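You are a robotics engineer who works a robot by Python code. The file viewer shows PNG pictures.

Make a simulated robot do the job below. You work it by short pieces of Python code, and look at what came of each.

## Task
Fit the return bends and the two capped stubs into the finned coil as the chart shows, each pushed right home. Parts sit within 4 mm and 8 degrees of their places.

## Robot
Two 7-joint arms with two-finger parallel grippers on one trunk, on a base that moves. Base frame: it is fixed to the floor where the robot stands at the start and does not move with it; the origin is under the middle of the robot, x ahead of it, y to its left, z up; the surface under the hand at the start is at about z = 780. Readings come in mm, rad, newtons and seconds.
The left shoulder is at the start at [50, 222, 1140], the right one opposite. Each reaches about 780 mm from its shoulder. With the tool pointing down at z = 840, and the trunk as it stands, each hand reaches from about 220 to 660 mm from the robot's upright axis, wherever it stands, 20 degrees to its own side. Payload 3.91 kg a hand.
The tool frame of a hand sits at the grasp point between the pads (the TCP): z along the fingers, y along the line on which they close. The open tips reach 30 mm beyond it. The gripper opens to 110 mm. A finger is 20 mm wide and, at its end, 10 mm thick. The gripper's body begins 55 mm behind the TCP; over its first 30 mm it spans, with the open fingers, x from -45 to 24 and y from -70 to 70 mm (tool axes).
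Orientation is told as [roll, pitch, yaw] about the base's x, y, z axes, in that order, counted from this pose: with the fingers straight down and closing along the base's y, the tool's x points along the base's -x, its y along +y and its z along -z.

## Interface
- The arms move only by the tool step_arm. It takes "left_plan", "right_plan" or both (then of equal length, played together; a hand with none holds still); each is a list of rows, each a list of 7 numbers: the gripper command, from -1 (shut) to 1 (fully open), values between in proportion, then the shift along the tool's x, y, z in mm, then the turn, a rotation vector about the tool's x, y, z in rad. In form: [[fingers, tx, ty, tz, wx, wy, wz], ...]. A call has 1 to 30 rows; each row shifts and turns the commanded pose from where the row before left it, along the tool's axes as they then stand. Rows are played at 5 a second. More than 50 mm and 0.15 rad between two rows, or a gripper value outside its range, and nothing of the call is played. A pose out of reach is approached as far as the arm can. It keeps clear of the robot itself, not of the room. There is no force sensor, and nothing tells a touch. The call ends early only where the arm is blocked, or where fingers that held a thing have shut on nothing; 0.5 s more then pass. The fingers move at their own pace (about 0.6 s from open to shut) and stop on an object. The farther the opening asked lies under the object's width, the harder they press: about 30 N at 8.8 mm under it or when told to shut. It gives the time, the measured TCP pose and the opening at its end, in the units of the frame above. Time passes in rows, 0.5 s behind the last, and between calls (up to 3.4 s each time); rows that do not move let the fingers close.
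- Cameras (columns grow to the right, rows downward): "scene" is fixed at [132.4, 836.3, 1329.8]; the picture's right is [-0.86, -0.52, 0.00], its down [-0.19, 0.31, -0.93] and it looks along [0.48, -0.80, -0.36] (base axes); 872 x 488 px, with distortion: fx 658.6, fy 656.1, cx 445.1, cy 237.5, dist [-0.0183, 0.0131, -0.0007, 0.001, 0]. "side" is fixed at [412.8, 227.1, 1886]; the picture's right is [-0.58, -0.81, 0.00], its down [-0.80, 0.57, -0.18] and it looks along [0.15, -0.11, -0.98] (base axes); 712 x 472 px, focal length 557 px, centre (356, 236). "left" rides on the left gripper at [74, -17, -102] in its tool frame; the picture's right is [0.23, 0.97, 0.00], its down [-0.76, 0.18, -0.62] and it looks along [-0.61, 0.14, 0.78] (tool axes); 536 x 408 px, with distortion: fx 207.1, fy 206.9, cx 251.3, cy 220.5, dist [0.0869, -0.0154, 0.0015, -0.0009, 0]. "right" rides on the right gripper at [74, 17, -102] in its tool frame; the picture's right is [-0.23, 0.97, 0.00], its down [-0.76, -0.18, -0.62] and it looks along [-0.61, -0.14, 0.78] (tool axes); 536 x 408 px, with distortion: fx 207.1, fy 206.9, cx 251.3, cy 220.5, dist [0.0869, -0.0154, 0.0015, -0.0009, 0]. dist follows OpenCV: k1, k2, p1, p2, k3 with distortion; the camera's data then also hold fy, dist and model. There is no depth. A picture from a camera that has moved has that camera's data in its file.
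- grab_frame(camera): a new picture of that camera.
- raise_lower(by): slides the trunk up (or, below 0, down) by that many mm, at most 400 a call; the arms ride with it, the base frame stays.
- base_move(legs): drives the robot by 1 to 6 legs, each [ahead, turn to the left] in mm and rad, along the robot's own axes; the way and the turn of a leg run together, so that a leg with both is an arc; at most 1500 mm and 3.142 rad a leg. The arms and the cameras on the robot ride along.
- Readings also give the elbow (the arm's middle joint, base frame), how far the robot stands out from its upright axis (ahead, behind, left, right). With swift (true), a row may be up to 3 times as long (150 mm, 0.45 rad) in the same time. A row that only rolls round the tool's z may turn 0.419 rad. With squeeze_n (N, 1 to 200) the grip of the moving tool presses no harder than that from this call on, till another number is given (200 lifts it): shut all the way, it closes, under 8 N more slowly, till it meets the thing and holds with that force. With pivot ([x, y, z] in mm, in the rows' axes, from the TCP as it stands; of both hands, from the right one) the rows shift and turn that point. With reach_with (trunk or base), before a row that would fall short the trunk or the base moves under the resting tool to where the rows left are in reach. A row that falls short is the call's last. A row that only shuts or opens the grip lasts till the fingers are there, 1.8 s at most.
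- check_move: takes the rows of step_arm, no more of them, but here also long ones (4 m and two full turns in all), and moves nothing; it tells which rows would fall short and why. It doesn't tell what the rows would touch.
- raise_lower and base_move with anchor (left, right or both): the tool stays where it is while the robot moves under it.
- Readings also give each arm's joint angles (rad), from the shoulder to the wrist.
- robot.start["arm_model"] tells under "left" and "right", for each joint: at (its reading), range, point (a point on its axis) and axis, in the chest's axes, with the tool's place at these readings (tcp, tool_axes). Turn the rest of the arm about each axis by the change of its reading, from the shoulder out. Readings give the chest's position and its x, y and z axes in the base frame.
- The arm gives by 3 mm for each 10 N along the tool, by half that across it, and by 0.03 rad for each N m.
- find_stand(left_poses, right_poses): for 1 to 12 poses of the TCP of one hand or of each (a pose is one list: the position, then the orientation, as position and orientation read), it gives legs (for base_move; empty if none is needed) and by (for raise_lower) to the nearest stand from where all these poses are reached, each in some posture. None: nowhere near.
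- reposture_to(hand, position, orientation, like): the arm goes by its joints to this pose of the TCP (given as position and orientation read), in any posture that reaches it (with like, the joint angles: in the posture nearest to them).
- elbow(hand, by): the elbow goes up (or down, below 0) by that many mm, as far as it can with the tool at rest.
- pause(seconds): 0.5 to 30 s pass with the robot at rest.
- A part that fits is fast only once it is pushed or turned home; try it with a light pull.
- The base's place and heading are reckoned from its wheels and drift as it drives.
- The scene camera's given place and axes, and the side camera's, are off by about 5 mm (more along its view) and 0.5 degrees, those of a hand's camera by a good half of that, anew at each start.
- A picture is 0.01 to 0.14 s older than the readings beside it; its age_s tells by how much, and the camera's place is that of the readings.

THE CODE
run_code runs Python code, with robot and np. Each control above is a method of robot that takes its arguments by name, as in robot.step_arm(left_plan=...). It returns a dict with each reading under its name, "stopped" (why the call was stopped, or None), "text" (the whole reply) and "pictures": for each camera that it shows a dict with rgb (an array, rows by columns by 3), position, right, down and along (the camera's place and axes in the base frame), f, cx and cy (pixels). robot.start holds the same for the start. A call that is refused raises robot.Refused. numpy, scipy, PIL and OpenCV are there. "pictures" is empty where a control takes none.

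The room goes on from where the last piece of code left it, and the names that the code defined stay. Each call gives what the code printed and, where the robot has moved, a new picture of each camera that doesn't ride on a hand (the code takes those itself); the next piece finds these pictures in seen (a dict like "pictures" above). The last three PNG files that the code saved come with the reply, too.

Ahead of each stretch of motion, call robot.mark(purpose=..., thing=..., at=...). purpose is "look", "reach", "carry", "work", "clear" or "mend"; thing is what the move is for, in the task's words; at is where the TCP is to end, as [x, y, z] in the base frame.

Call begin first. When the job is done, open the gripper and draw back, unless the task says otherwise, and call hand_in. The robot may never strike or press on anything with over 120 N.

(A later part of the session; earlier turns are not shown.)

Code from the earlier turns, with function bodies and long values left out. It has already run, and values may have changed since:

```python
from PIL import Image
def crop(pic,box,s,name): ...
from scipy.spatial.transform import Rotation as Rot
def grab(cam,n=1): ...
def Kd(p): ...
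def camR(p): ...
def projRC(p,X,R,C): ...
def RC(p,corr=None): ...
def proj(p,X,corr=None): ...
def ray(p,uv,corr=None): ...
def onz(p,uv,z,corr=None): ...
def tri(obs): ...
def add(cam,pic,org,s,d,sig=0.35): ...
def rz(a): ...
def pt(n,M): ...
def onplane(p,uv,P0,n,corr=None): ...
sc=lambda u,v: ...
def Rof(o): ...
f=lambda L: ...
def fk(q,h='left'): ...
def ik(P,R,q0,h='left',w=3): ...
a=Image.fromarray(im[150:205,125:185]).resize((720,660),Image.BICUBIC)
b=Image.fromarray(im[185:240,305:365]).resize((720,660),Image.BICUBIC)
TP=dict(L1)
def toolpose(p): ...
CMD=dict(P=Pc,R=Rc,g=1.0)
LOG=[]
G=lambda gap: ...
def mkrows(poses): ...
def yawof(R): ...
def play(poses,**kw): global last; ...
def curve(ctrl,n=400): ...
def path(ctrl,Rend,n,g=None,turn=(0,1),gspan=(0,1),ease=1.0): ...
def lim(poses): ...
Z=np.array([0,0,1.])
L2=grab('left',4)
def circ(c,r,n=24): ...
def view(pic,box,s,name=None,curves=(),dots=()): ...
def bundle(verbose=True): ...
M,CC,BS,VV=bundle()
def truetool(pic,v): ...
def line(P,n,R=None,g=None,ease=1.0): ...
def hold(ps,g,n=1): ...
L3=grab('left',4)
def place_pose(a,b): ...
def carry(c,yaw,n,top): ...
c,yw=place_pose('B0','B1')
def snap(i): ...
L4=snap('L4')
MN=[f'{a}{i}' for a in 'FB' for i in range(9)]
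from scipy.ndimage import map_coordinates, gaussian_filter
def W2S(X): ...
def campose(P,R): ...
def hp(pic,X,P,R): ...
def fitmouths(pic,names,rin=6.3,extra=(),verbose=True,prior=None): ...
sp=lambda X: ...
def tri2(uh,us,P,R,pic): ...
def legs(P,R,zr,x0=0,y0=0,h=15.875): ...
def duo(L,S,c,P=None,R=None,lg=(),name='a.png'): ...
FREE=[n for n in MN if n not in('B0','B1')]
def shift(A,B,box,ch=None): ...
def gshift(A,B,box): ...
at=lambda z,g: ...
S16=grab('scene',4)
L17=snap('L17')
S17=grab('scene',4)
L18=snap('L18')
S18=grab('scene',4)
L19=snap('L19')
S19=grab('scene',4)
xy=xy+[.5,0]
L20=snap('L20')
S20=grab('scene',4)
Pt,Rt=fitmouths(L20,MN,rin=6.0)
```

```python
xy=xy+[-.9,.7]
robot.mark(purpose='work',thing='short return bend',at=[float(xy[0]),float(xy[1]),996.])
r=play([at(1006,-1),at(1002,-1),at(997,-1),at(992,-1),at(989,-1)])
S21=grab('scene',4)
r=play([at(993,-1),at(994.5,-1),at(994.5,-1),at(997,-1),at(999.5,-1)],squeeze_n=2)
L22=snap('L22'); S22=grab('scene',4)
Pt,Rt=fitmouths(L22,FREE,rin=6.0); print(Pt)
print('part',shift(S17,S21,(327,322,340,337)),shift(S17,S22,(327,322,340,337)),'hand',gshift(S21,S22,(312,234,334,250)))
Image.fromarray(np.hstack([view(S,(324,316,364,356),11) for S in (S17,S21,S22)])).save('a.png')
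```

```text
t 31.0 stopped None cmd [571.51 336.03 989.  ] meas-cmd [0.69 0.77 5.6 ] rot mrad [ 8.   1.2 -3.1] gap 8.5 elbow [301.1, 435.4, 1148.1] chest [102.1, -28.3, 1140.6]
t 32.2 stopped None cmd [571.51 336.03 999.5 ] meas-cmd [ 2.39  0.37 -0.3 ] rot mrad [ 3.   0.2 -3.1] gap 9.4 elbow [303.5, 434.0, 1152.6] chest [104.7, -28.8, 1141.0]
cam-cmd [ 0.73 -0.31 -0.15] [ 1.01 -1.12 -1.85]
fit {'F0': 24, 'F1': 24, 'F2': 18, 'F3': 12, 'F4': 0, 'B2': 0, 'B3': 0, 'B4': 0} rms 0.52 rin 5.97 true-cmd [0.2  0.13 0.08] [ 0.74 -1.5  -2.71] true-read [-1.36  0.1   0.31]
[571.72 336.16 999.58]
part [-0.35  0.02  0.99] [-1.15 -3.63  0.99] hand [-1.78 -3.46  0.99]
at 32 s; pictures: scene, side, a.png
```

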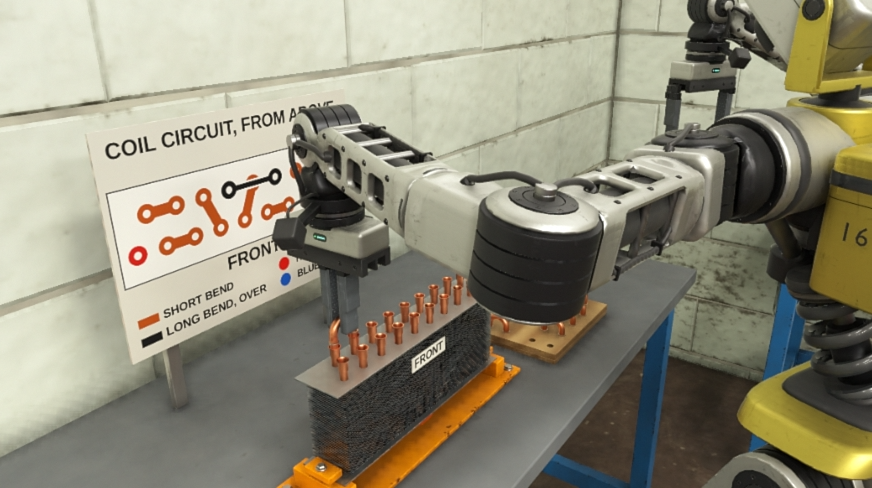

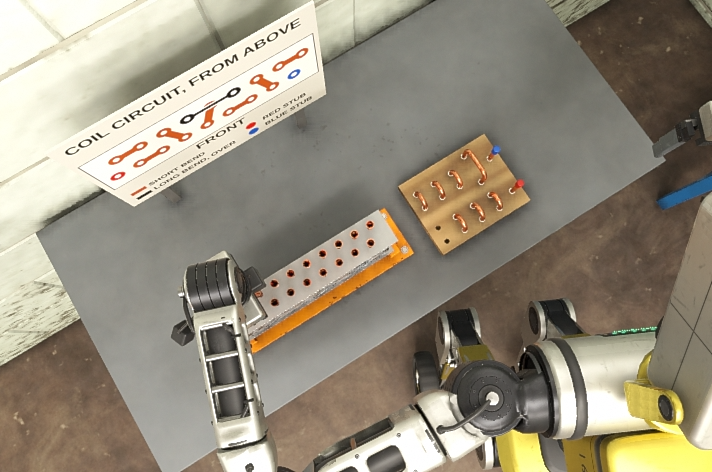

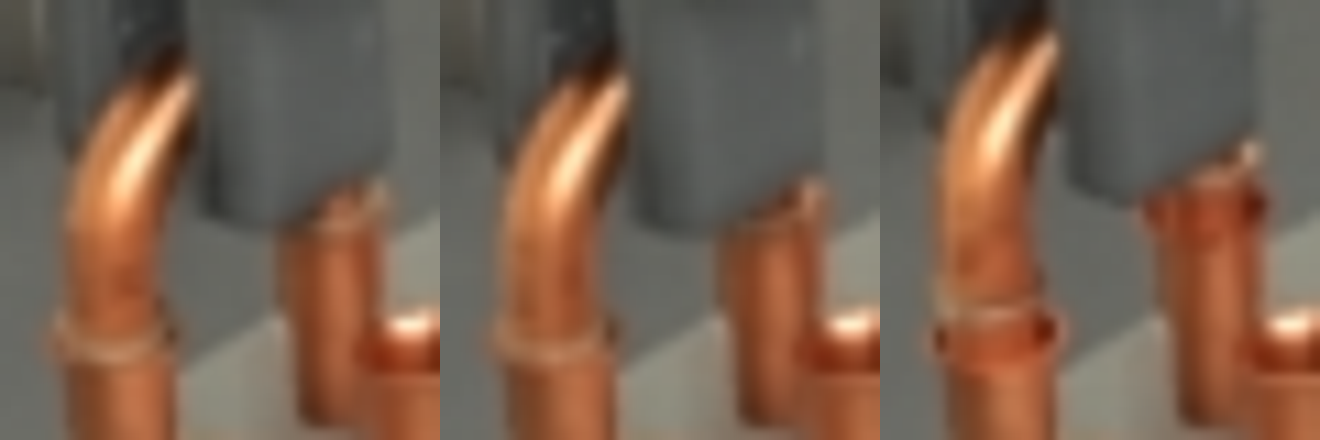

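```python
r=play([at(997,-1),at(994,-1),at(992,-1)],squeeze_n=200)
def leave(h,yaw,n,top,gap=24,rel=18,thing='short return bend',grasp=43):
    s=CMD['P'].copy()
    robot.mark(purpose='clear',thing=CUR['thing'],at=[float(v) for v in s+Z*2])
    play([(s+Z*2,CMD['R'],G(rel))]*2); s=CMD['P'].copy()
    ps=path([s+Z*25,np.r_[s[:2],top+5],np.r_[h[:2]+.12*(s-h)[:2],top+5],np.r_[h[:2],min(top-80,h[2]+90)],h+Z*20,h],yaw,n,g=G(gap),turn=(.2,.88),gspan=(.4,.5))
    assert lim(ps)[0]<50 and lim(ps)[1]<.15,lim(ps)
    assert min(p[0][2] for p in ps[4:] if p[0][1]>60)>1005,np.array([p[0] for p in ps])
    robot.mark(purpose='reach',thing=thing,at=[float(h[0]),float(h[1]),float(M['bz']+grasp)])
    CUR['thing']=thing
    return play(ps)
CUR=dict(thing='short return bend')
FREE=[n for n in MN if n not in('B0','B1')]
r=leave(pt('hn1c',M)+Z*71,M['byaw'],19,1035)
L23=snap('L23'); S23=grab('scene',4)
def cline(kind):
    if kind=='short':
        a=np.linspace(0,np.pi,25); h=15.875; z0=7.5
        return np.r_[[[-h,0,z] for z in np.arange(1.5,z0,2)],np.c_[-h*np.cos(a),0*a,z0+h*np.sin(a)],[[h,0,z] for z in np.arange(1.5,z0,2)[::-1]]]
    if kind=='long':
        a=np.linspace(0,np.pi/2,11); h=31.75; rb=13; z0=45.8-rb
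        L=np.r_[[[-h,0,z] for z in np.arange(1.5,z0-1,2)],np.c_[-h+rb-rb*np.cos(a),0*a,z0+rb*np.sin(a)],[[x,0,z0+rb] for x in np.arange(-h+rb+2,-.5,2)]]
        return np.r_[L,L[::-1]*[-1,1,1]]
    return np.array([[0,0,z] for z in np.arange(1.5,43,2)])
def silh(Cw,cam,r=4.76):
    out=[];nr=[]
    V=Cw-cam; D=np.linalg.norm(V,axis=1); V=V/D[:,None]
    for cc,v in zip(Cw,V):
        e1=np.cross(v,[0,1,.3]);e1/=np.linalg.norm(e1);e2=np.cross(v,e1); a=np.linspace(0,2*np.pi,36,endpoint=False)
        N=np.outer(np.cos(a),e1)+np.outer(np.sin(a),e2); X=cc+r*N; W=X-cam;W/=np.linalg.norm(W,axis=1)[:,None]
        dist=D[None,:]*np.sqrt(np.clip(1-(W@V.T)**2,0,1)); k=dist.min(1)>r-.03
        out+=list(X[k]);nr+=list(N[k])
    return np.array(out),np.array(nr)
def fitpart(pic,kind,n):
    P,R=toolpose(pic); P=np.r_[pic['cmd']['P'][:2],(P[2]+last['left_position'][2]+2*(pic['cmd']['P'][2]+1))/4-.2]
    im=pic['rgb'].astype(float); ch=gaussian_filter((im[:,:,0]-im[:,:,1])/(im[:,:,0]+im[:,:,1]+10),.5)
    X,N=silh(pt(n,M)+cline(kind)@rz(M['byaw']).T,campose(P,R)[1])
    samp=lambda uv:map_coordinates(ch,[uv[:,1]-.5,uv[:,0]-.5],order=1,mode='nearest')
    f=lambda d:-np.mean(np.clip(samp(hp(pic,X-.7*N+[d[0],d[1],0],P,R))-samp(hp(pic,X+.7*N+[d[0],d[1],0],P,R)),-.15,.15))
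    g=[(f((a,b)),a,b) for a in np.arange(-5,5.1,.5) for b in np.arange(-5,5.1,.5)]
    from scipy.optimize import minimize
    s=minimize(f,min(g)[1:],method='Nelder-Mead'); d=np.r_[s.x,0]
    off=pt(n,M)+d-P; print('part-tcp',off,'score',round(-s.fun,3))
    return off,view(pic,(215,125,295,225),6,dots=hp(pic,X+d,P,R)[::3])
off2,a=fitpart(L2|{'cmd':LOG[0][0]},'short','hn0c')
off,b=fitpart(L23,'short','hn1c')
Image.fromarray(np.hstack([a,b,view(S23,(320,305,370,380),8)])).save('a.png')
```

```text
t 33.0 stopped None cmd [571.51 336.03 992.  ] meas-cmd [ 1.59 -0.83  2.1 ] rot mrad [ 6.  -0.8 -1.1] gap 8.7 elbow [302.5, 434.6, 1150.5] chest [104.3, -29.2, 1141.2]
t 33.7 stopped None cmd [571.51 336.03 994.  ] meas-cmd [ 0.79 -0.93 -0.3 ] rot mrad [-1.  -4.8 -3.1] gap 17.6 elbow [301.1, 436.7, 1151.9] chest [104.7, -28.8, 1141.0]
Traceback (most recent call last):
  File "code37", line 15, in <module>
    r=leave(pt('hn1c',M)+Z*71,M['byaw'],19,1035)
  File "code37", line 8, in leave
    assert lim(ps)[0]<50 and lim(ps)[1]<.15,lim(ps)
           ^^^^^^^^^^^^^^^^^^^^^^^^^^^^^^^^
AssertionError: (np.float64(45.27584479078353), np.float64(0.15163404454341448))
at 34 s; pictures: scene, side
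```

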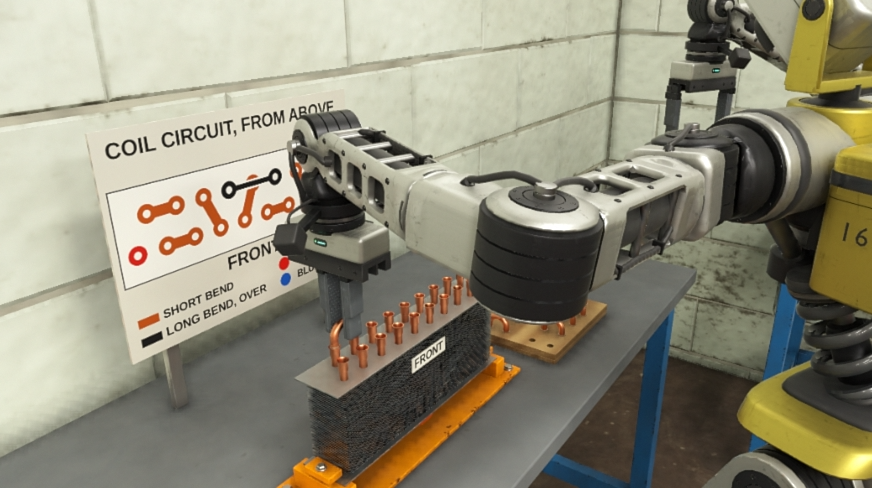

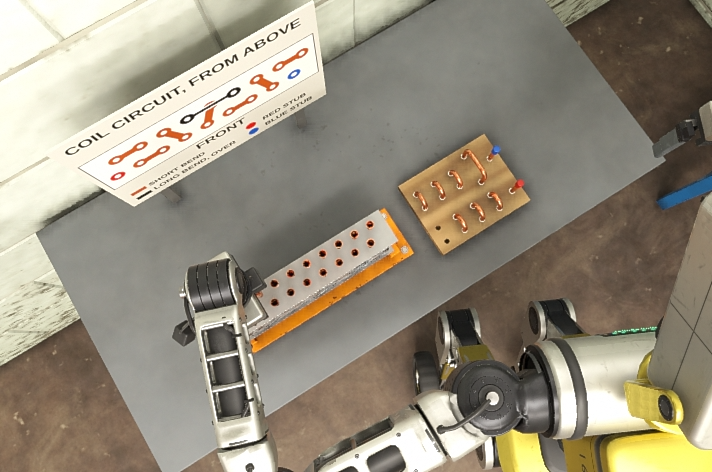

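```python
def cline(kind):
    if kind=='short':
        a=np.linspace(0,np.pi,25); h=15.875; z0=7.5
        return np.r_[[[-h,0,z] for z in np.arange(1.5,z0,2)],np.c_[-h*np.cos(a),0*a,z0+h*np.sin(a)],[[h,0,z] for z in np.arange(1.5,z0,2)[::-1]]]
    if kind=='long':
        a=np.linspace(0,np.pi/2,11); h=31.75; rb=13; z0=45.8-rb
        L=np.r_[[[-h,0,z] for z in np.arange(1.5,z0-1,2)],np.c_[-h+rb-rb*np.cos(a),0*a,z0+rb*np.sin(a)],[[x,0,z0+rb] for x in np.arange(-h+rb+2,-.5,2)]]
        return np.r_[L,L[::-1]*[-1,1,1]]
    return np.array([[0,0,z] for z in np.arange(1.5,43,2)])
def silh(Cw,cam,r=4.76):
    out=[];nr=[]
    V=Cw-cam; D=np.linalg.norm(V,axis=1); V=V/D[:,None]
    for cc,v in zip(Cw,V):
        e1=np.cross(v,[0,1,.3]);e1/=np.linalg.norm(e1);e2=np.cross(v,e1); a=np.linspace(0,2*np.pi,36,endpoint=False)
        N=np.outer(np.cos(a),e1)+np.outer(np.sin(a),e2); X=cc+r*N; W=X-cam;W/=np.linalg.norm(W,axis=1)[:,None]
        dist=D[None,:]*np.sqrt(np.clip(1-(W@V.T)**2,0,1)); k=dist.min(1)>r-.03
        out+=list(X[k]);nr+=list(N[k])
    return np.array(out),np.array(nr)
from scipy.optimize import minimize
def fitpart(pic,kind,n,z=None):
    P,R=toolpose(pic); P=np.r_[pic['cmd']['P'][:2],z or (P[2]+last['left_position'][2]+(pic['cmd']['P'][2]+1))/3-.2]
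    im=pic['rgb'].astype(float); ch=gaussian_filter((im[:,:,0]-im[:,:,1])/(im[:,:,0]+im[:,:,1]+10),.5)
    X,N=silh(pt(n,M)+cline(kind)@rz(M['byaw']).T,campose(P,R)[1])
    samp=lambda uv:map_coordinates(ch,[uv[:,1]-.5,uv[:,0]-.5],order=1,mode='nearest')
    f=lambda d:-np.mean(np.clip(samp(hp(pic,X-.7*N+[d[0],d[1],0],P,R))-samp(hp(pic,X+.7*N+[d[0],d[1],0],P,R)),-.15,.15))
    g=[(f((a,b)),a,b) for a in np.arange(-5,5.1,.5) for b in np.arange(-5,5.1,.5)]
    x0=np.array(min(g)[1:]); s=minimize(f,x0,method='Nelder-Mead',options=dict(initial_simplex=[x0,x0+[.3,0],x0+[0,.3]])); d=np.r_[s.x,0]
    off=pt(n,M)+d-P; print('part-tcp',off,'score',round(-s.fun,3))
    return off,view(pic,(215,125,295,225),6,dots=hp(pic,X+d,P,R)[::3])
PLACED=[('short','B0','B1')]; ONBOARD={'hn1c':'short','hn2c':'short','hn3c':'short','hf0c':'short','hf1c':'short','hf2c':'short','hf3c':'long','hn4c':'stub','hf4c':'stub'}
def sph(kind):
    C=cline(kind); S=np.c_[C,np.full(len(C),4.8)]
    if kind=='stub': S=np.r_[S,[[5*np.cos(a),5*np.sin(a),z,2.3] for a in np.arange(0,6.28,.6) for z in(45,49,53,57.5)]]
    return S
def obstacles():
    O=[np.r_[pt(n,M)-Z*5,7.3] for n in MN]
    for k,a,b in PLACED:
        c_,y_=place_pose(a,b); S=sph(k); O+=list(np.c_[S[:,:3]@rz(y_).T+c_+Z*2.5,S[:,3]])
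    for n,k in ONBOARD.items():
        S=sph(k); O+=list(np.c_[S[:,:3]@rz(M['byaw']).T+pt(n,M),S[:,3]])
    A,B=pt('pNR',M),pt('pFR',M); O+=[np.r_[A+(B-A)*t-Z*d,2] for t in np.linspace(0,1,12) for d in range(0,130,8)]
    return np.array(O)
def clearance(ps,held=None,zr=44,gapfix=None):
    O=obstacles(); prev=(CMD['P'],CMD['R'],CMD['g']); out=[]
    for cur in ps:
        m=1e9
        for t in (.25,.5,.75,1):
            P=prev[0]+(cur[0]-prev[0])*t; R=prev[1]@Rot.from_rotvec(t*Rot.from_matrix(prev[1].T@cur[1]).as_rotvec()).as_matrix(); h=(gapfix or (max(prev[2],cur[2])+1)*55)/2
            Q=(O[:,:3]-P)@R; Qa=Q.copy(); Qa[:,1]=abs(Q[:,1])
            for lo,hi in (((-10,h,2),(10,h+10,31)),((-11,h,-55),(11,h+15,3)),((-45,0,-160),(26,72,-48)),((50,0,-130),(105,45,-82))):
                m=min(m,(np.linalg.norm(Qa-np.clip(Qa,lo,hi),axis=1)-O[:,3]).min())
            if held:
                hh={'short':15.875,'long':31.75,'stub':0}[held]
                for sx in(hh,-hh):
                    m=min(m,(np.linalg.norm(Q-np.clip(Q,(sx,0,20),(sx,0,zr+6)),axis=1)-O[:,3]-4.8).min())
        out.append(round(float(m),1)); prev=cur
    return out
def auto(ctrl,yaw,vmax=46,**kw):
    for n in range(6,31):
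        ps=path(ctrl,yaw,n,**kw); a,b=lim(ps)
        if a<vmax and b<.146: return ps
def reachpath(h,top,gap=24,yaw=None):
    s=CMD['P'].copy()
    return auto([s+Z*25,np.r_[s[:2],top+5],np.r_[h[:2]+.12*(s-h)[:2],top+5],np.r_[h[:2],min(top-60,h[2]+90)],h+Z*20,h],M['byaw'] if yaw is None else yaw,g=G(gap),turn=(.2,.9),gspan=(.45,.5))
ps=reachpath(pt('hn1c',M)+Z*71,1030); cl=clearance(ps); print(cl); assert min(cl)>2.5
robot.mark(purpose='reach',thing='short return bend',at=[float(v) for v in pt('hn1c',M)+Z*43])
r=play(ps)
L23=snap('L23'); S23=grab('scene',4)
off2,a=fitpart(L2|{'cmd':LOG[0][0]},'short','hn0c',869.68)
off,b=fitpart(L23,'short','hn1c')
Image.fromarray(np.hstack([a,b,view(S23,(320,305,370,380),8)])).save('a.png')
```

```text
[3.6, 3.6, 5.8, 17.6, 24.8, 44.7, 49.8, 50.3, 50.2, 48.9, 49.7, 68.0, 76.3, 92.7, 99.7, 71.9, 47.8, 29.9, 19.2, 15.7]
t 38.2 stopped None cmd [476.32 -70.57 867.87] meas-cmd [2.18 1.57 0.03] rot mrad [3.  0.  1.4] gap 23.9 elbow [538.1, 213.2, 1060.5] chest [104.7, -28.8, 1141.1]
cam-cmd [0.66 0.65 2.49] [ 2.24 -0.24 -0.32]
part-tcp [ -1.34   1.38 -72.81] score 0.083
part-tcp [ -1.01   0.75 -71.97] score 0.078
at 38 s; pictures: scene, side, a.png
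```

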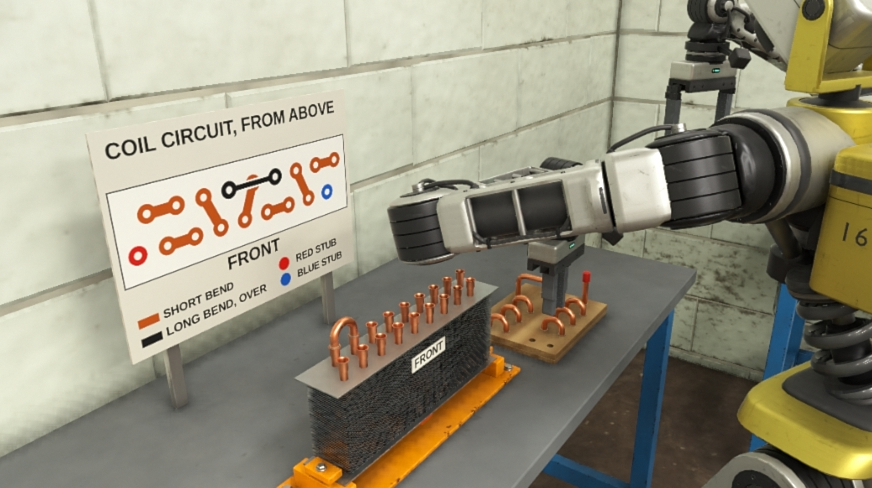

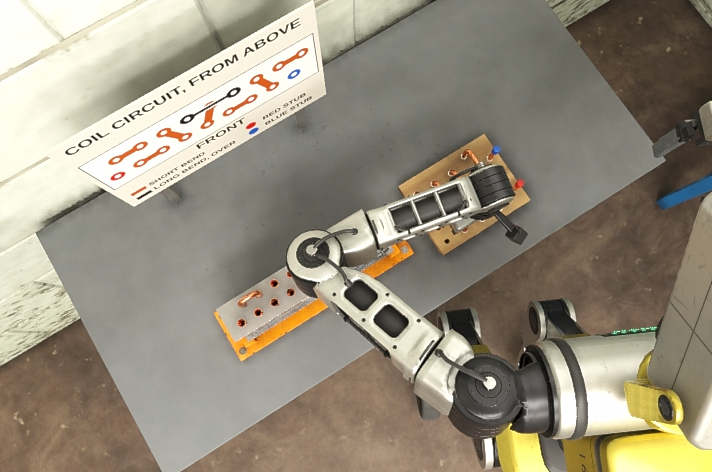

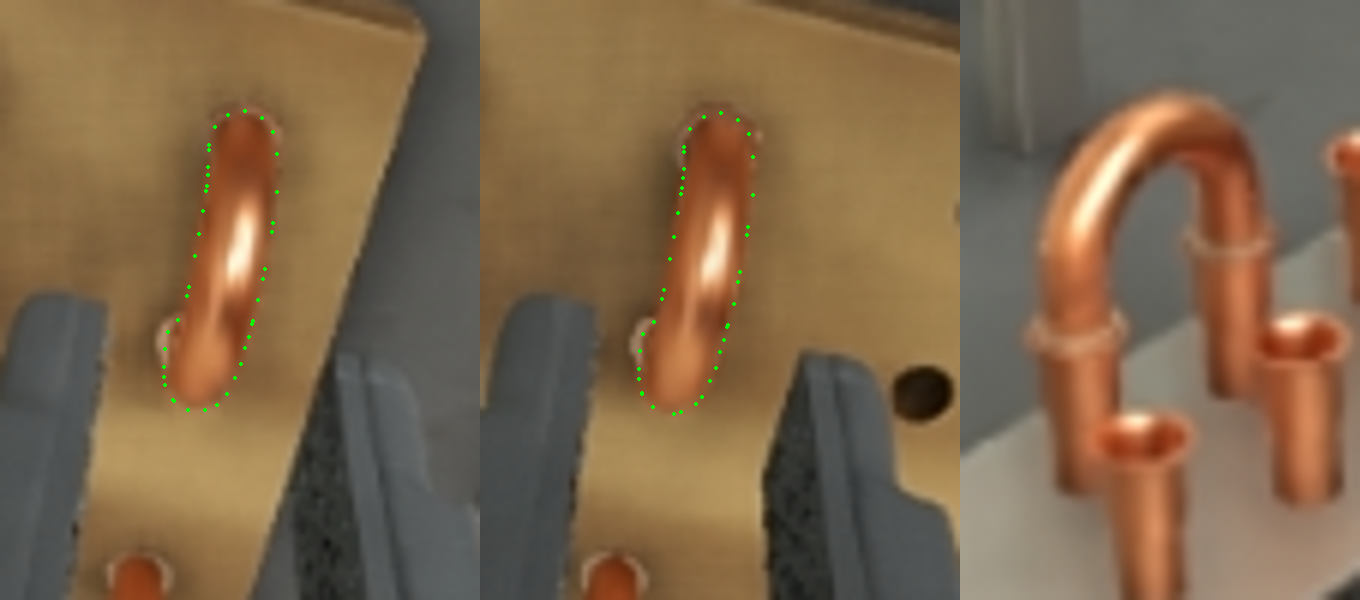

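```python
def grasp(off,hz=43.5,n=4):
    tg=CMD['P']+off+Z*hz+[.8,0,0]
    return play(hold(line(tg,n),-1))
r=grasp(off); del ONBOARD['hn1c']
assert 7.5<r['left_finger_gap']<9.6
robot.mark(purpose='carry',thing='short return bend',at=[float(v) for v in CMD['P']+Z*90])
r2=robot.raise_lower(by=90); print(r2['text'])
print(np.array(r2['left_position'])-r['left_position'],np.array(r2['chest position'])-r['chest position'])
CMD['P']=CMD['P']+Z*90; last=r2
L24=snap('L24')
Image.fromarray(np.hstack([view(S,(230,140,278,228),9,dots=proj(TP,legs(np.zeros(3),np.eye(3),44.5)[0],CC['left'])) for S in (L4,L24)])).save('a.png')
```

```text
t 39.8 stopped None cmd [476.11 -69.82 839.4 ] meas-cmd [0.39 0.02 2.2 ] rot mrad [3.  0.  1.4] gap 8.5 elbow [529.8, 213.5, 1048.4] chest [104.7, -28.8, 1141.1]
clock: 41.5
left_position: [475.6, -69.9, 929.4]
left_orientation: [0.003, 0.0, -0.061]
left_finger_gap: 8.5
left_joint angles: [1.14, 0.799, -1.492, 2.117, 1.194, -1.531, 1.773]
left_elbow: [532.0, 211.9, 1140.0]
right_position: [344.0, -352.9, 1202.0]
right_orientation: [0.001, 0.001, -0.523]
right_finger_gap: 109.9
right_joint angles: [1.677, 0.724, -1.129, 1.944, -1.288, 2.011, -1.84]
right_elbow: [149.4, -521.9, 1263.9]
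trunk travel left (down, up): [-472.0, 11.0]
robot x, y, heading: [101.9, -25.7, -0.524]
stands out: [415.0, 293.0, 482.0, 474.0]
chest position: [104.5, -27.0, 1230.5]
chest axes: [[0.8667, -0.4989, -0.0002], [0.4989, 0.8667, 0.0], [0.0002, -0.0001, 1.0]]
[-0.9 -0.1 87.8] [-0.2  1.8 89.4]
cam-cmd [-0.68 -0.02  1.73] [ 4.39 -0.7   0.54]
at 41 s; pictures: scene, side, a.png
```

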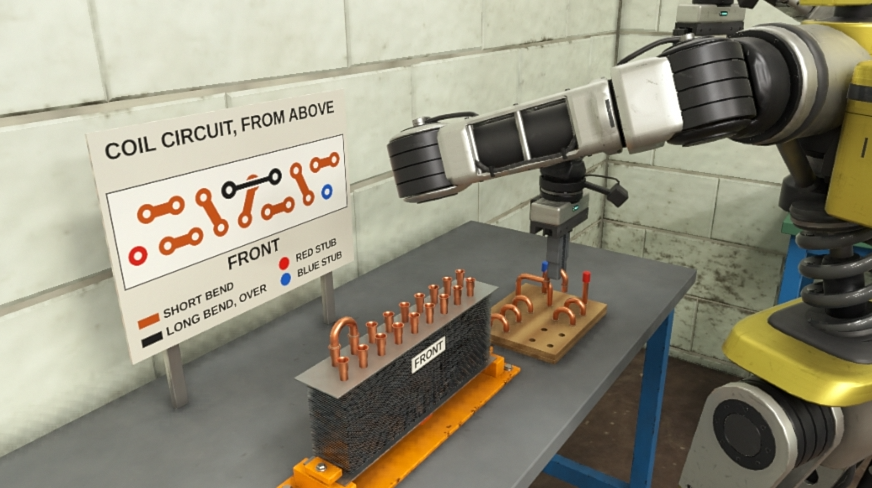

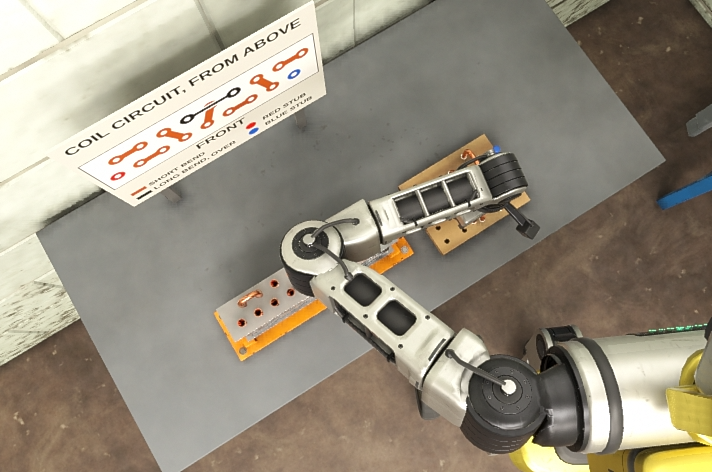

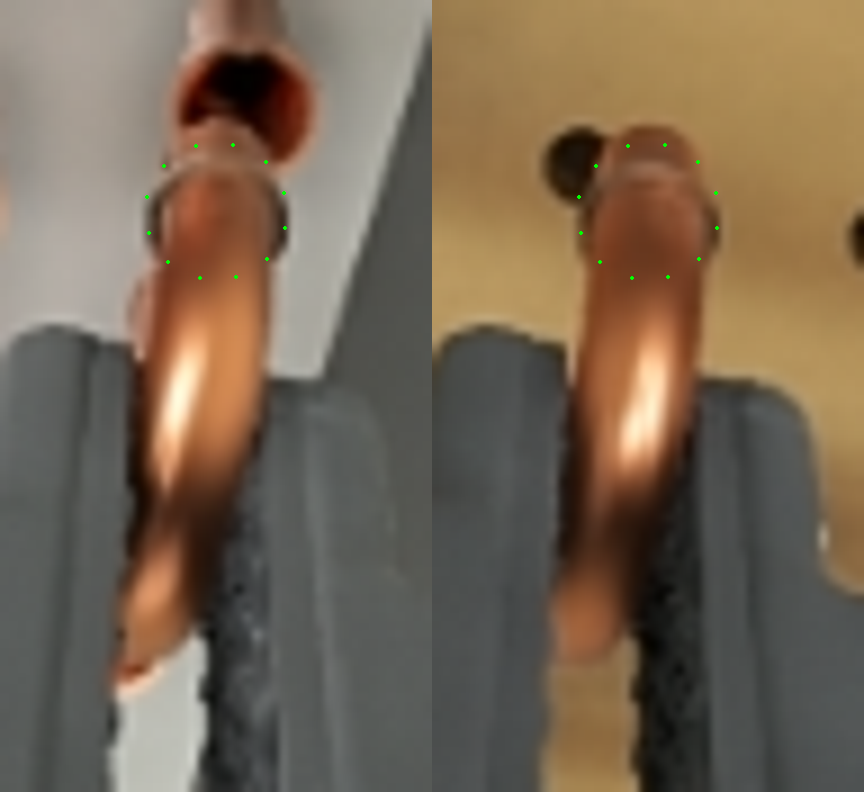

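```python
HALF={'short':15.875,'long':31.75,'stub':0}
def goto(kind,a,b,x0,y0,zr,top=1040,bias=(-.9,.3,.8),yaw=None,above=13.5,minc=2.):
    c_,y_=place_pose(a,b); y_=y_ if yaw is None else yaw; R=Rof([0,0,y_])
    CUR.update(kind=kind,a=a,b=b,x0=x0,y0=y0,zr=zr,c=c_)
    e=c_+Z*above-R@[x0,y0,zr]-bias; s=CMD['P']
    ctrl=([s+Z*40,np.r_[s[:2],top-90]] if s[2]<900 else [s+Z*25])+[np.r_[s[:2]+.12*(e-s)[:2],top+5],np.r_[e[:2]+.2*(s-e)[:2],top+5],np.r_[e[:2],top+3],e+Z*14,e]
    ps=auto(ctrl,y_,vmax=42,turn=(.22 if s[2]<900 else 0,.82)); cl=clearance(ps,kind,zr,gapfix=last['left_finger_gap']); print(cl); assert min(cl)>minc
    robot.mark(purpose='carry',thing=CUR['thing'],at=[float(v) for v in e-Z*(above-1)])
    return play(ps)
def check(name='a.png',free=None,**kw):
    global LL,SS,Pt,Rt
    LL=snap('x'); SS=grab('scene',4); C=CUR; h=HALF[C['kind']]
    Pt,Rt=fitmouths(LL,free or FREE,rin=6.0,**kw)
    e=[Pt+Rt@[C['x0']+s*h,C['y0'],C['zr']]-pt(n,M) for s,n in((1,C['a']),(-1,C['b']))]; print('ring-mouth',*e)
    duo(LL,SS,C['c'],Pt,Rt,legs(Pt,Rt,C['zr'],C['x0'],C['y0'],h),name); C['err']=(e[0]+e[1])/2
r=goto('short','F1','F2',-1.1,-.15,44.5); check()
```

```text
[65.1, 70.1, 82.6, 102.5, 104.8, 84.5, 66.1, 57.9, 42.4, 37.7, 37.2, 36.2, 35.7, 33.2, 20.9, 16.4, 4.0, -0.3]
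Traceback (most recent call last):
  File "code40", line 17, in <module>
    r=goto('short','F1','F2',-1.1,-.15,44.5); check()
  File "code40", line 8, in goto
    ps=auto(ctrl,y_,vmax=42,turn=(.22 if s[2]<900 else 0,.82)); cl=clearance(ps,kind,zr,gapfix=last['left_finger_gap']); print(cl); assert min(cl)>minc
                                                                                                                                           ^^^^^^^^^^^^
AssertionError
at 41 s; pictures: none, as the robot has not moved
```

```python
_obs=obstacles
def obstacles():
    O=_obs(); return np.delete(O,[MN.index(CUR[k]) for k in 'ab'],0)
r=goto('short','F1','F2',-1.1,-.15,44.5); check()
```

```text
[65.1, 70.1, 82.6, 102.5, 104.8, 84.5, 66.1, 57.9, 42.4, 37.7, 37.2, 36.2, 35.7, 33.2, 20.9, 16.5, 8.5, 7.4]
t 45.3 stopped None cmd [ 543.51  322.09 1008.53] meas-cmd [ 0.49 -1.69  1.87] rot mrad [ 0.   3.  -0.1] gap 8.5 elbow [288.3, 436.6, 1264.0] chest [105.2, -28.5, 1230.0]
cam-cmd [ 0.98 -1.12  3.83] [-1.75  2.76  0.77]
fit {'F0': 23, 'F1': 8, 'F2': 0, 'F3': 0, 'F4': 0, 'F5': 0, 'B2': 0, 'B3': 0, 'B4': 0} rms 0.69 rin 6.11 true-cmd [-0.34 -1.02  2.63] [-1.94  2.74  0.96] true-read [-1.08  0.39 -0.22]
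ring-mouth [ 0.46 -1.19 15.37] [ 0.49 -1.2  15.28]
at 45 s; pictures: scene, side, a.png
```

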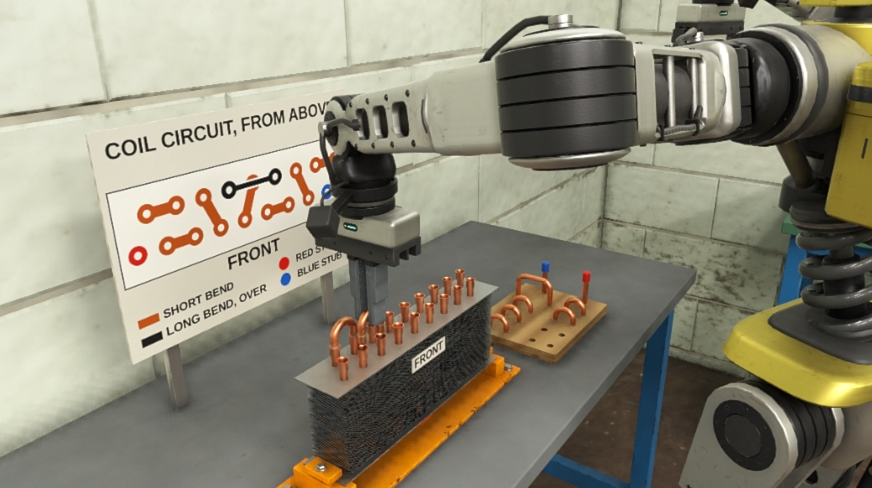

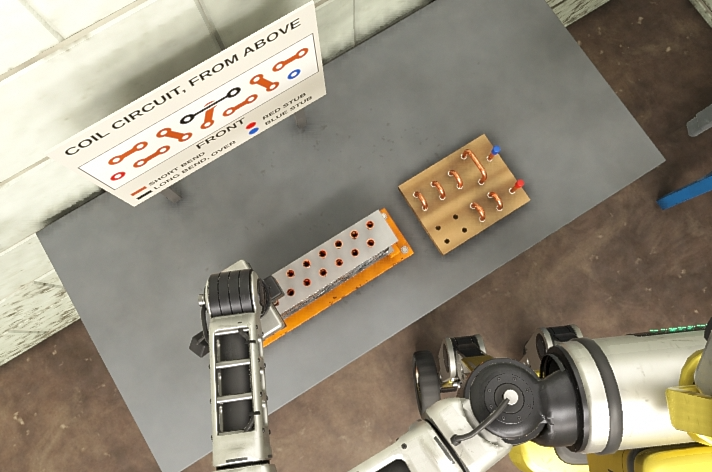

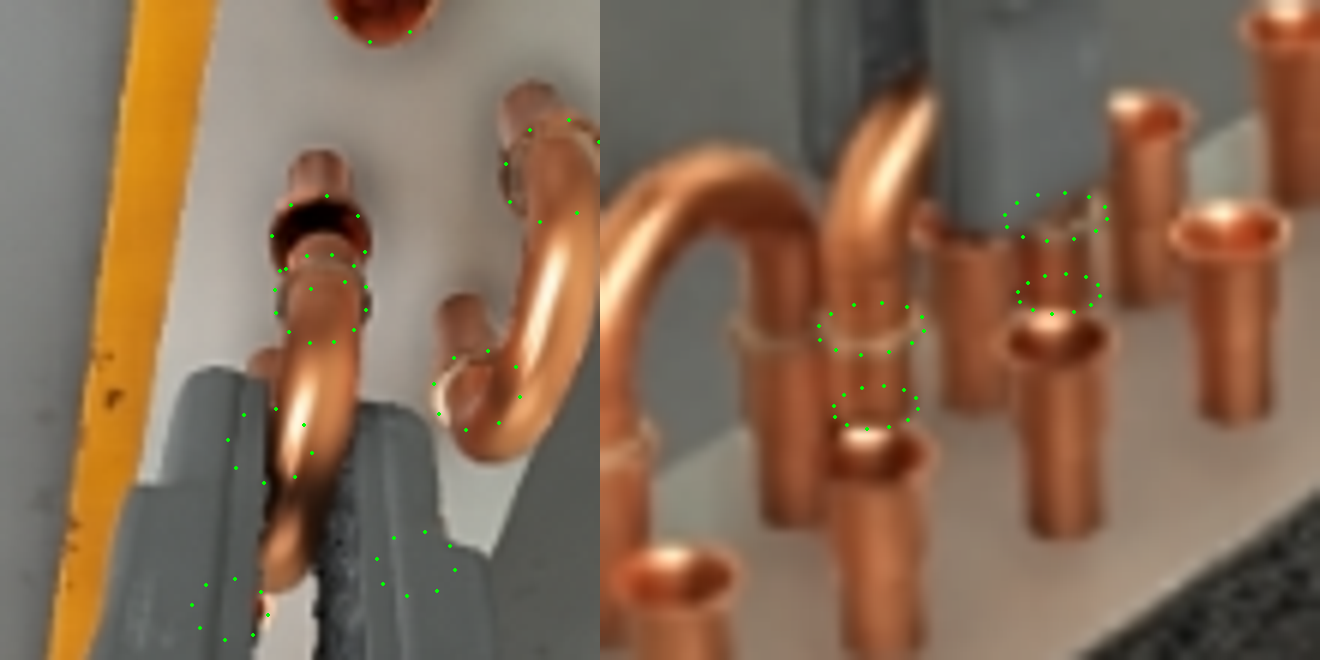

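```python
def insert(d=None,over=6,gain=.9):
    e=CUR['err']; d=-gain*e[:2] if d is None else np.array(d); p=CMD['P']+np.r_[d,0]; h=e[2]
    robot.mark(purpose='work',thing=CUR['thing'],at=[float(v) for v in p-Z*h])
    zs=[h-.5*max(h-11.5,1),min(10.3,h-2),7,2,-3.5,-over]
    return play([(p+Z*(z-h),CMD['R'],-1) for z in zs])
r=insert(); FREE=[n for n in FREE if n not in('F1','F2')]; check()
```

```text
t 46.8 stopped None cmd [543.08 323.17 987.2 ] meas-cmd [ 0.02 -1.97  9.2 ] rot mrad [6.  4.  0.9] gap 8.5 elbow [288.2, 436.3, 1262.0] chest [102.5, -29.0, 1230.3]
cam-cmd [-0.8  -1.35  9.52] [ 6.5   3.86 -0.01]
fit {'F0': 24, 'F3': 0, 'F4': 0, 'F5': 0, 'B2': 0, 'B3': 0, 'B4': 0} rms 0.72 rin 6.08 true-cmd [-0.71 -0.48  9.02] [6.42 3.92 0.04] true-read [-0.32  1.17 -0.34]
ring-mouth [0.05 0.45 0.45] [0.05 0.44 0.33]
at 47 s; pictures: scene, side, a.png
```

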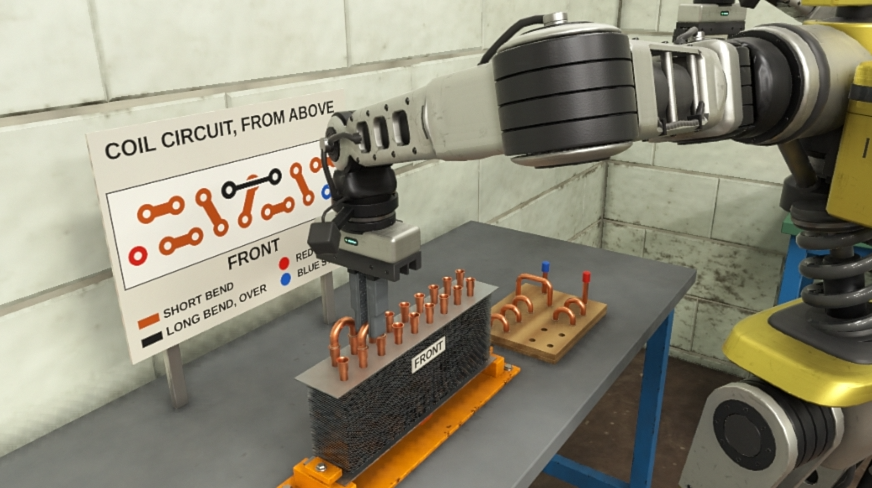

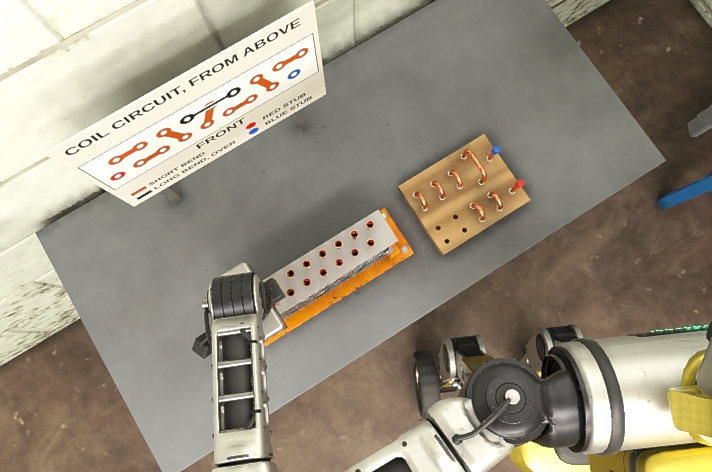

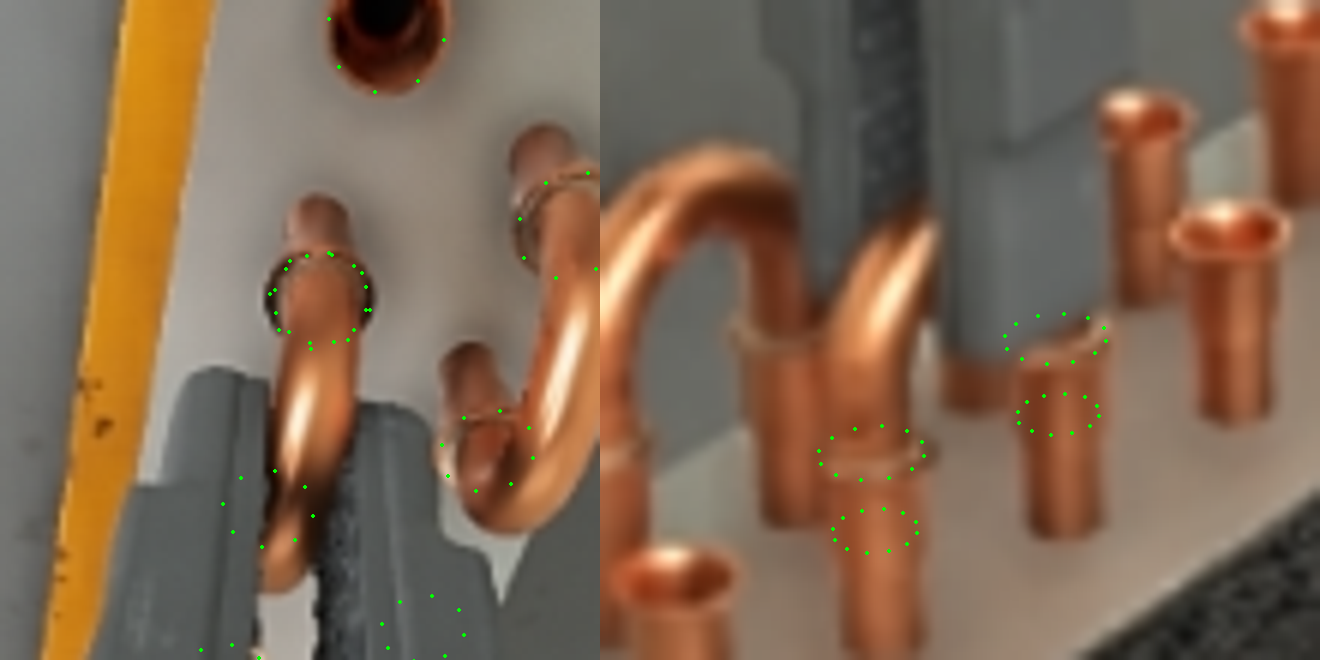

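```python
Sa=SS; p=CMD['P'].copy()
r=play([(p+Z*d,CMD['R'],-1) for d in (5,9)])
Sb=grab('scene',4); print('part',shift(Sa,Sb,(358,324,367,338)))
Image.fromarray(np.hstack([view(S,(350,316,390,356),11) for S in (Sa,Sb)])).save('a.png')
```

```text
t 47.7 stopped None cmd [543.08 323.17 996.2 ] meas-cmd [ 1.02 -0.67  0.6 ] rot mrad [0.  1.  1.9] gap 8.5 elbow [289.5, 435.7, 1262.1] chest [105.8, -27.8, 1228.8]
part [ 0.26 -1.    1.01]
at 48 s; pictures: scene, side, a.png
```

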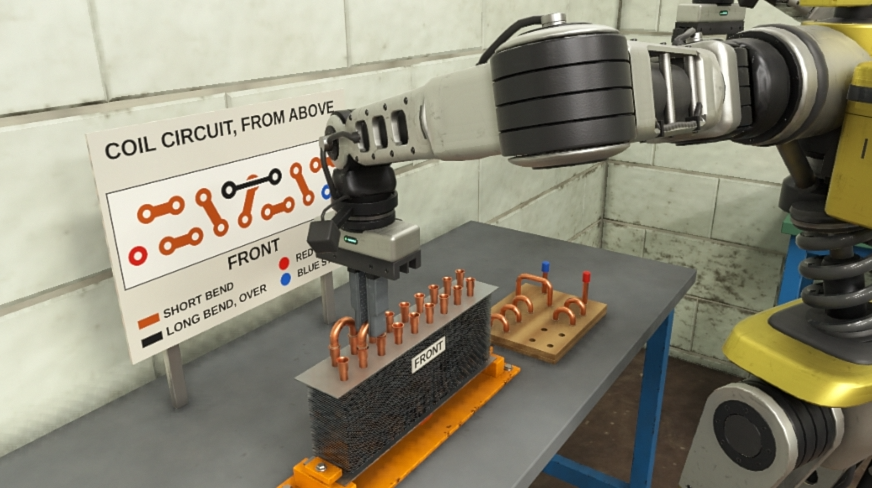

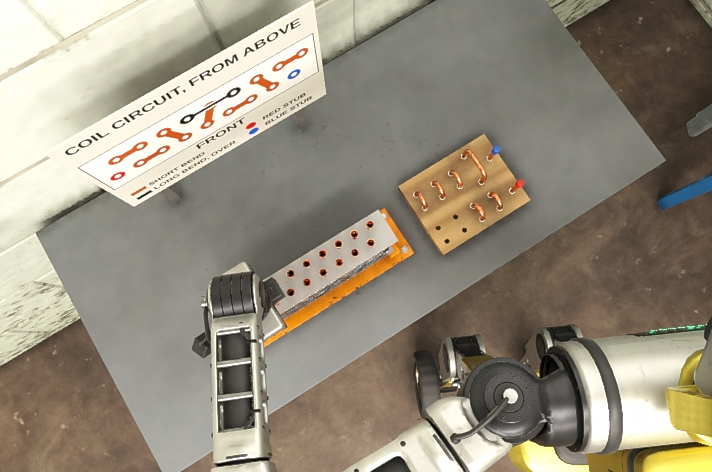

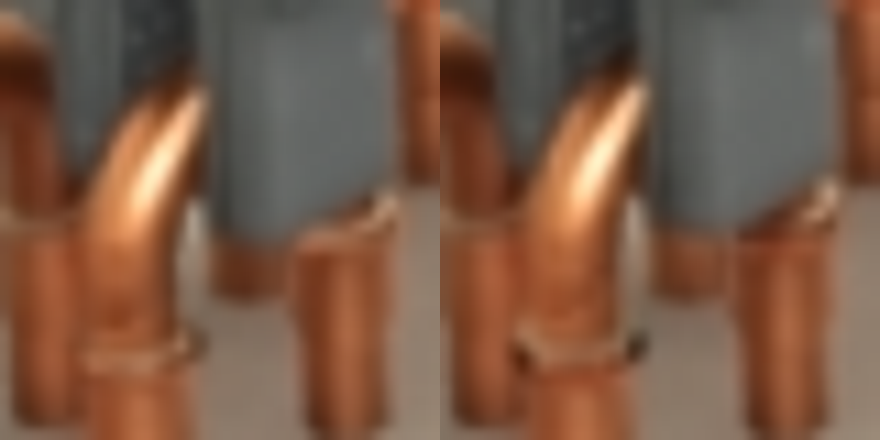

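```python
r=play([(p+Z*d,CMD['R'],-1) for d in (6,3.5)]); PLACED.append(('short','F1','F2'))
def release(up=5,rel=18):
    s=CMD['P']+Z*up
    robot.mark(purpose='clear',thing=CUR['thing'],at=[float(v) for v in s])
    return play([(s,CMD['R'],-1),(s,CMD['R'],G(rel))] if up>3 else [(s,CMD['R'],G(rel))]*2)
def nextpart(n,top=1032,hover=71,hz=43.5,gap=24,thing='short return bend'):
    global LL,SS,off
    ps=reachpath(pt(n,M)+Z*hover+[-1,.7,-.5],top,gap); cl=clearance(ps); print(cl); assert min(cl)>1.5
    CUR['thing']=thing; robot.mark(purpose='reach',thing=thing,at=[float(v) for v in pt(n,M)+Z*hz])
    r=play(ps); LL=snap('x'); SS=grab('scene',4)
    off,b=fitpart(LL,ONBOARD[n],n); u,v=sp(CUR['c']+Z*12)[0].astype(int)
    Image.fromarray(np.hstack([b,view(SS,(u-50,v-37,u+50,v+38),8)])).save('a.png')
release(2); nextpart('hn2c')
```

```text
t 48.2 stopped None cmd [543.08 323.17 990.7 ] meas-cmd [-0.38 -0.77  3.8 ] rot mrad [ 5.   4.  -1.1] gap 8.5 elbow [289.5, 435.7, 1262.1] chest [102.7, -29.1, 1230.3]
t 49.1 stopped None cmd [543.08 323.17 992.7 ] meas-cmd [0.02 0.53 0.3 ] rot mrad [-4.  -2.   0.9] gap 17.5 elbow [289.5, 435.7, 1262.1] chest [104.0, -28.8, 1228.7]
[3.1, 3.1, 5.4, 18.4, 26.4, 47.4, 51.7, 52.1, 52.3, 52.2, 65.0, 80.0, 101.2, 125.9, 95.0, 69.8, 48.7, 29.9, 18.6, 14.9]
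t 53.6 stopped None cmd [ 472.69 -111.92  867.37] meas-cmd [0.41 0.72 0.33] rot mrad [ 4.  -1.   0.4] gap 23.5 elbow [527.4, 165.4, 1108.1] chest [103.9, -28.9, 1228.6]
cam-cmd [0.17 0.58 1.09] [ 1.86 -0.37  2.62]
part-tcp [  0.83   0.56 -71.11] score 0.081
at 54 s; pictures: scene, side, a.png
```

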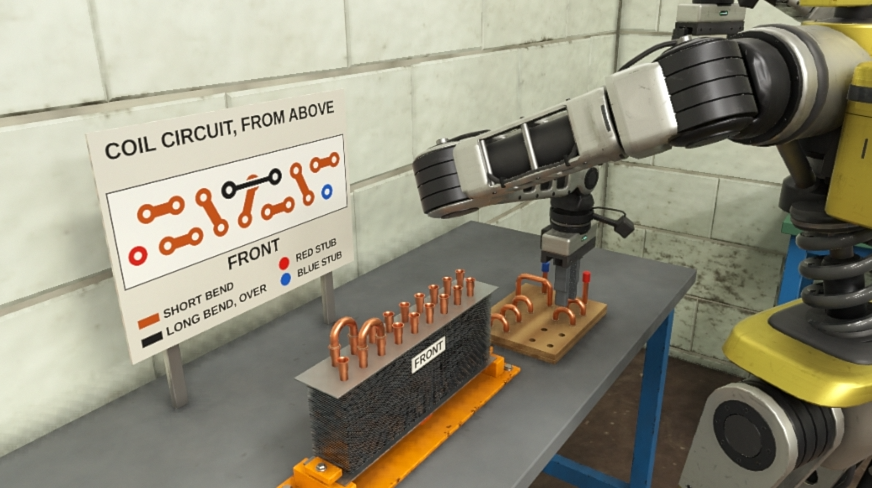

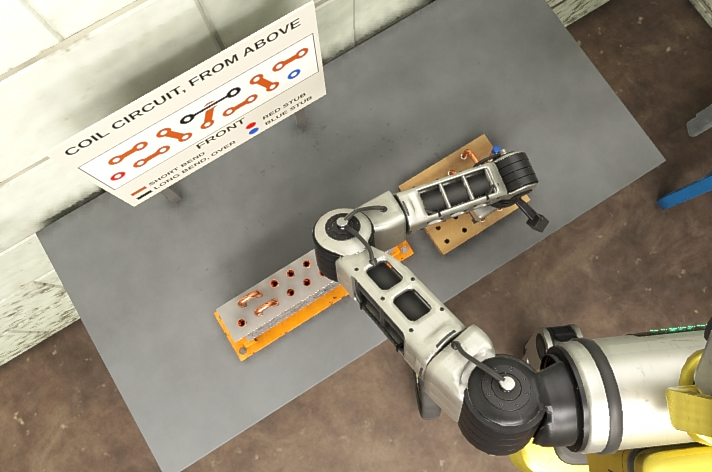

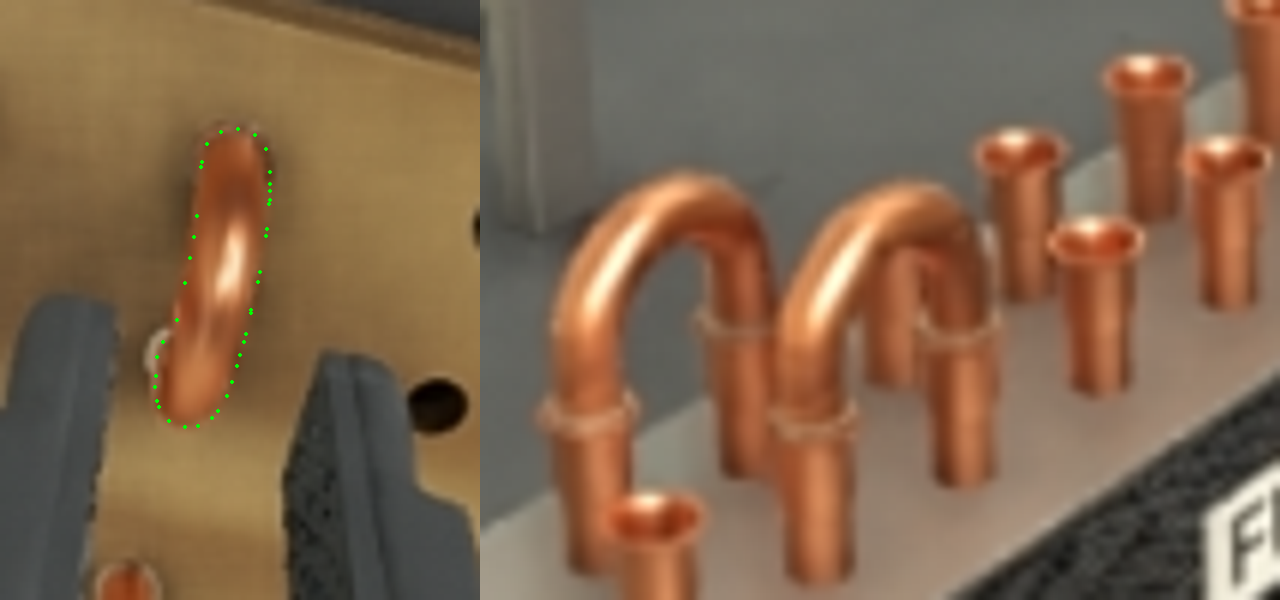

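```python
def grasp(n,hz=43.5,k=4,adj=(-.2,0,0)):
    global LG
    r=play(hold(line(CMD['P']+off+Z*hz+adj,k),-1)); kind=ONBOARD.pop(n)
    assert 7.5<r['left_finger_gap']<9.6
    LG=snap('g'); o,im=fitpart(LG,kind,n,M['bz']+hz); im.save('g.png'); t=o@Rof([0,0,M['byaw']]); return t
o3,_=fitpart(L3,'short','hn0c',M['bz']+43.5); T3=o3@Rof([0,0,M['byaw']]); DH=np.array([-.6,-.2])-T3[:2]; print(T3,DH)
t=grasp('hn2c'); x0,y0=t[:2]+DH; print('in hand',x0,y0); assert abs(x0)<2.5 and abs(y0)<1.2
r=goto('short','F3','B2',x0,y0,44.5,bias=(-.7,0,1.3)); check()
```

```text
part-tcp [ -0.15   0.23 -43.5 ] score 0.086
[ 0.17  0.22 43.5 ] [-0.77 -0.42]
t 55.1 stopped None cmd [ 473.31 -111.35  839.76] meas-cmd [ 0.59 -0.15  0.84] rot mrad [ 4.  -1.   0.4] gap 8.8 elbow [523.9, 162.8, 1095.0] chest [103.9, -28.9, 1228.6]
cam-cmd [-0.21  0.48  3.08] [4.63 0.48 0.99]
part-tcp [ -0.34   0.1  -43.5 ] score 0.084
in hand -0.4193291564464887 -0.35092077172882846
[24.2, 24.2, 25.2, 34.4, 45.4, 61.7, 87.1, 119.7, 111.5, 83.3, 63.6, 42.8, 36.4, 36.8, 37.4, 36.2, 34.8, 29.9, 20.9, 13.9, 12.0]
t 59.6 stopped None cmd [ 553.82  280.98 1008.03] meas-cmd [-1.12  1.72  0.47] rot mrad [ 6.  -3.  -0.5] gap 8.8 elbow [315.7, 430.4, 1267.4] chest [103.9, -28.9, 1228.6]
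cam-cmd [-0.73  0.93  1.58] [ 4.69 -1.72 -1.  ]
fit {'F0': 24, 'F3': 3, 'F4': 24, 'F5': 24, 'F6': 24, 'B2': 0, 'B3': 24, 'B4': 24, 'B5': 24, 'B6': 24} rms 0.51 rin 5.99 true-cmd [-2.98  0.28  0.68] [ 4.09 -1.26  0.57] true-read [-2.05 -1.05 -0.35]
ring-mouth [-2.31  0.45 12.85] [-2.3   0.48 12.89]
at 60 s; pictures: scene, side, g.png, a.png
```

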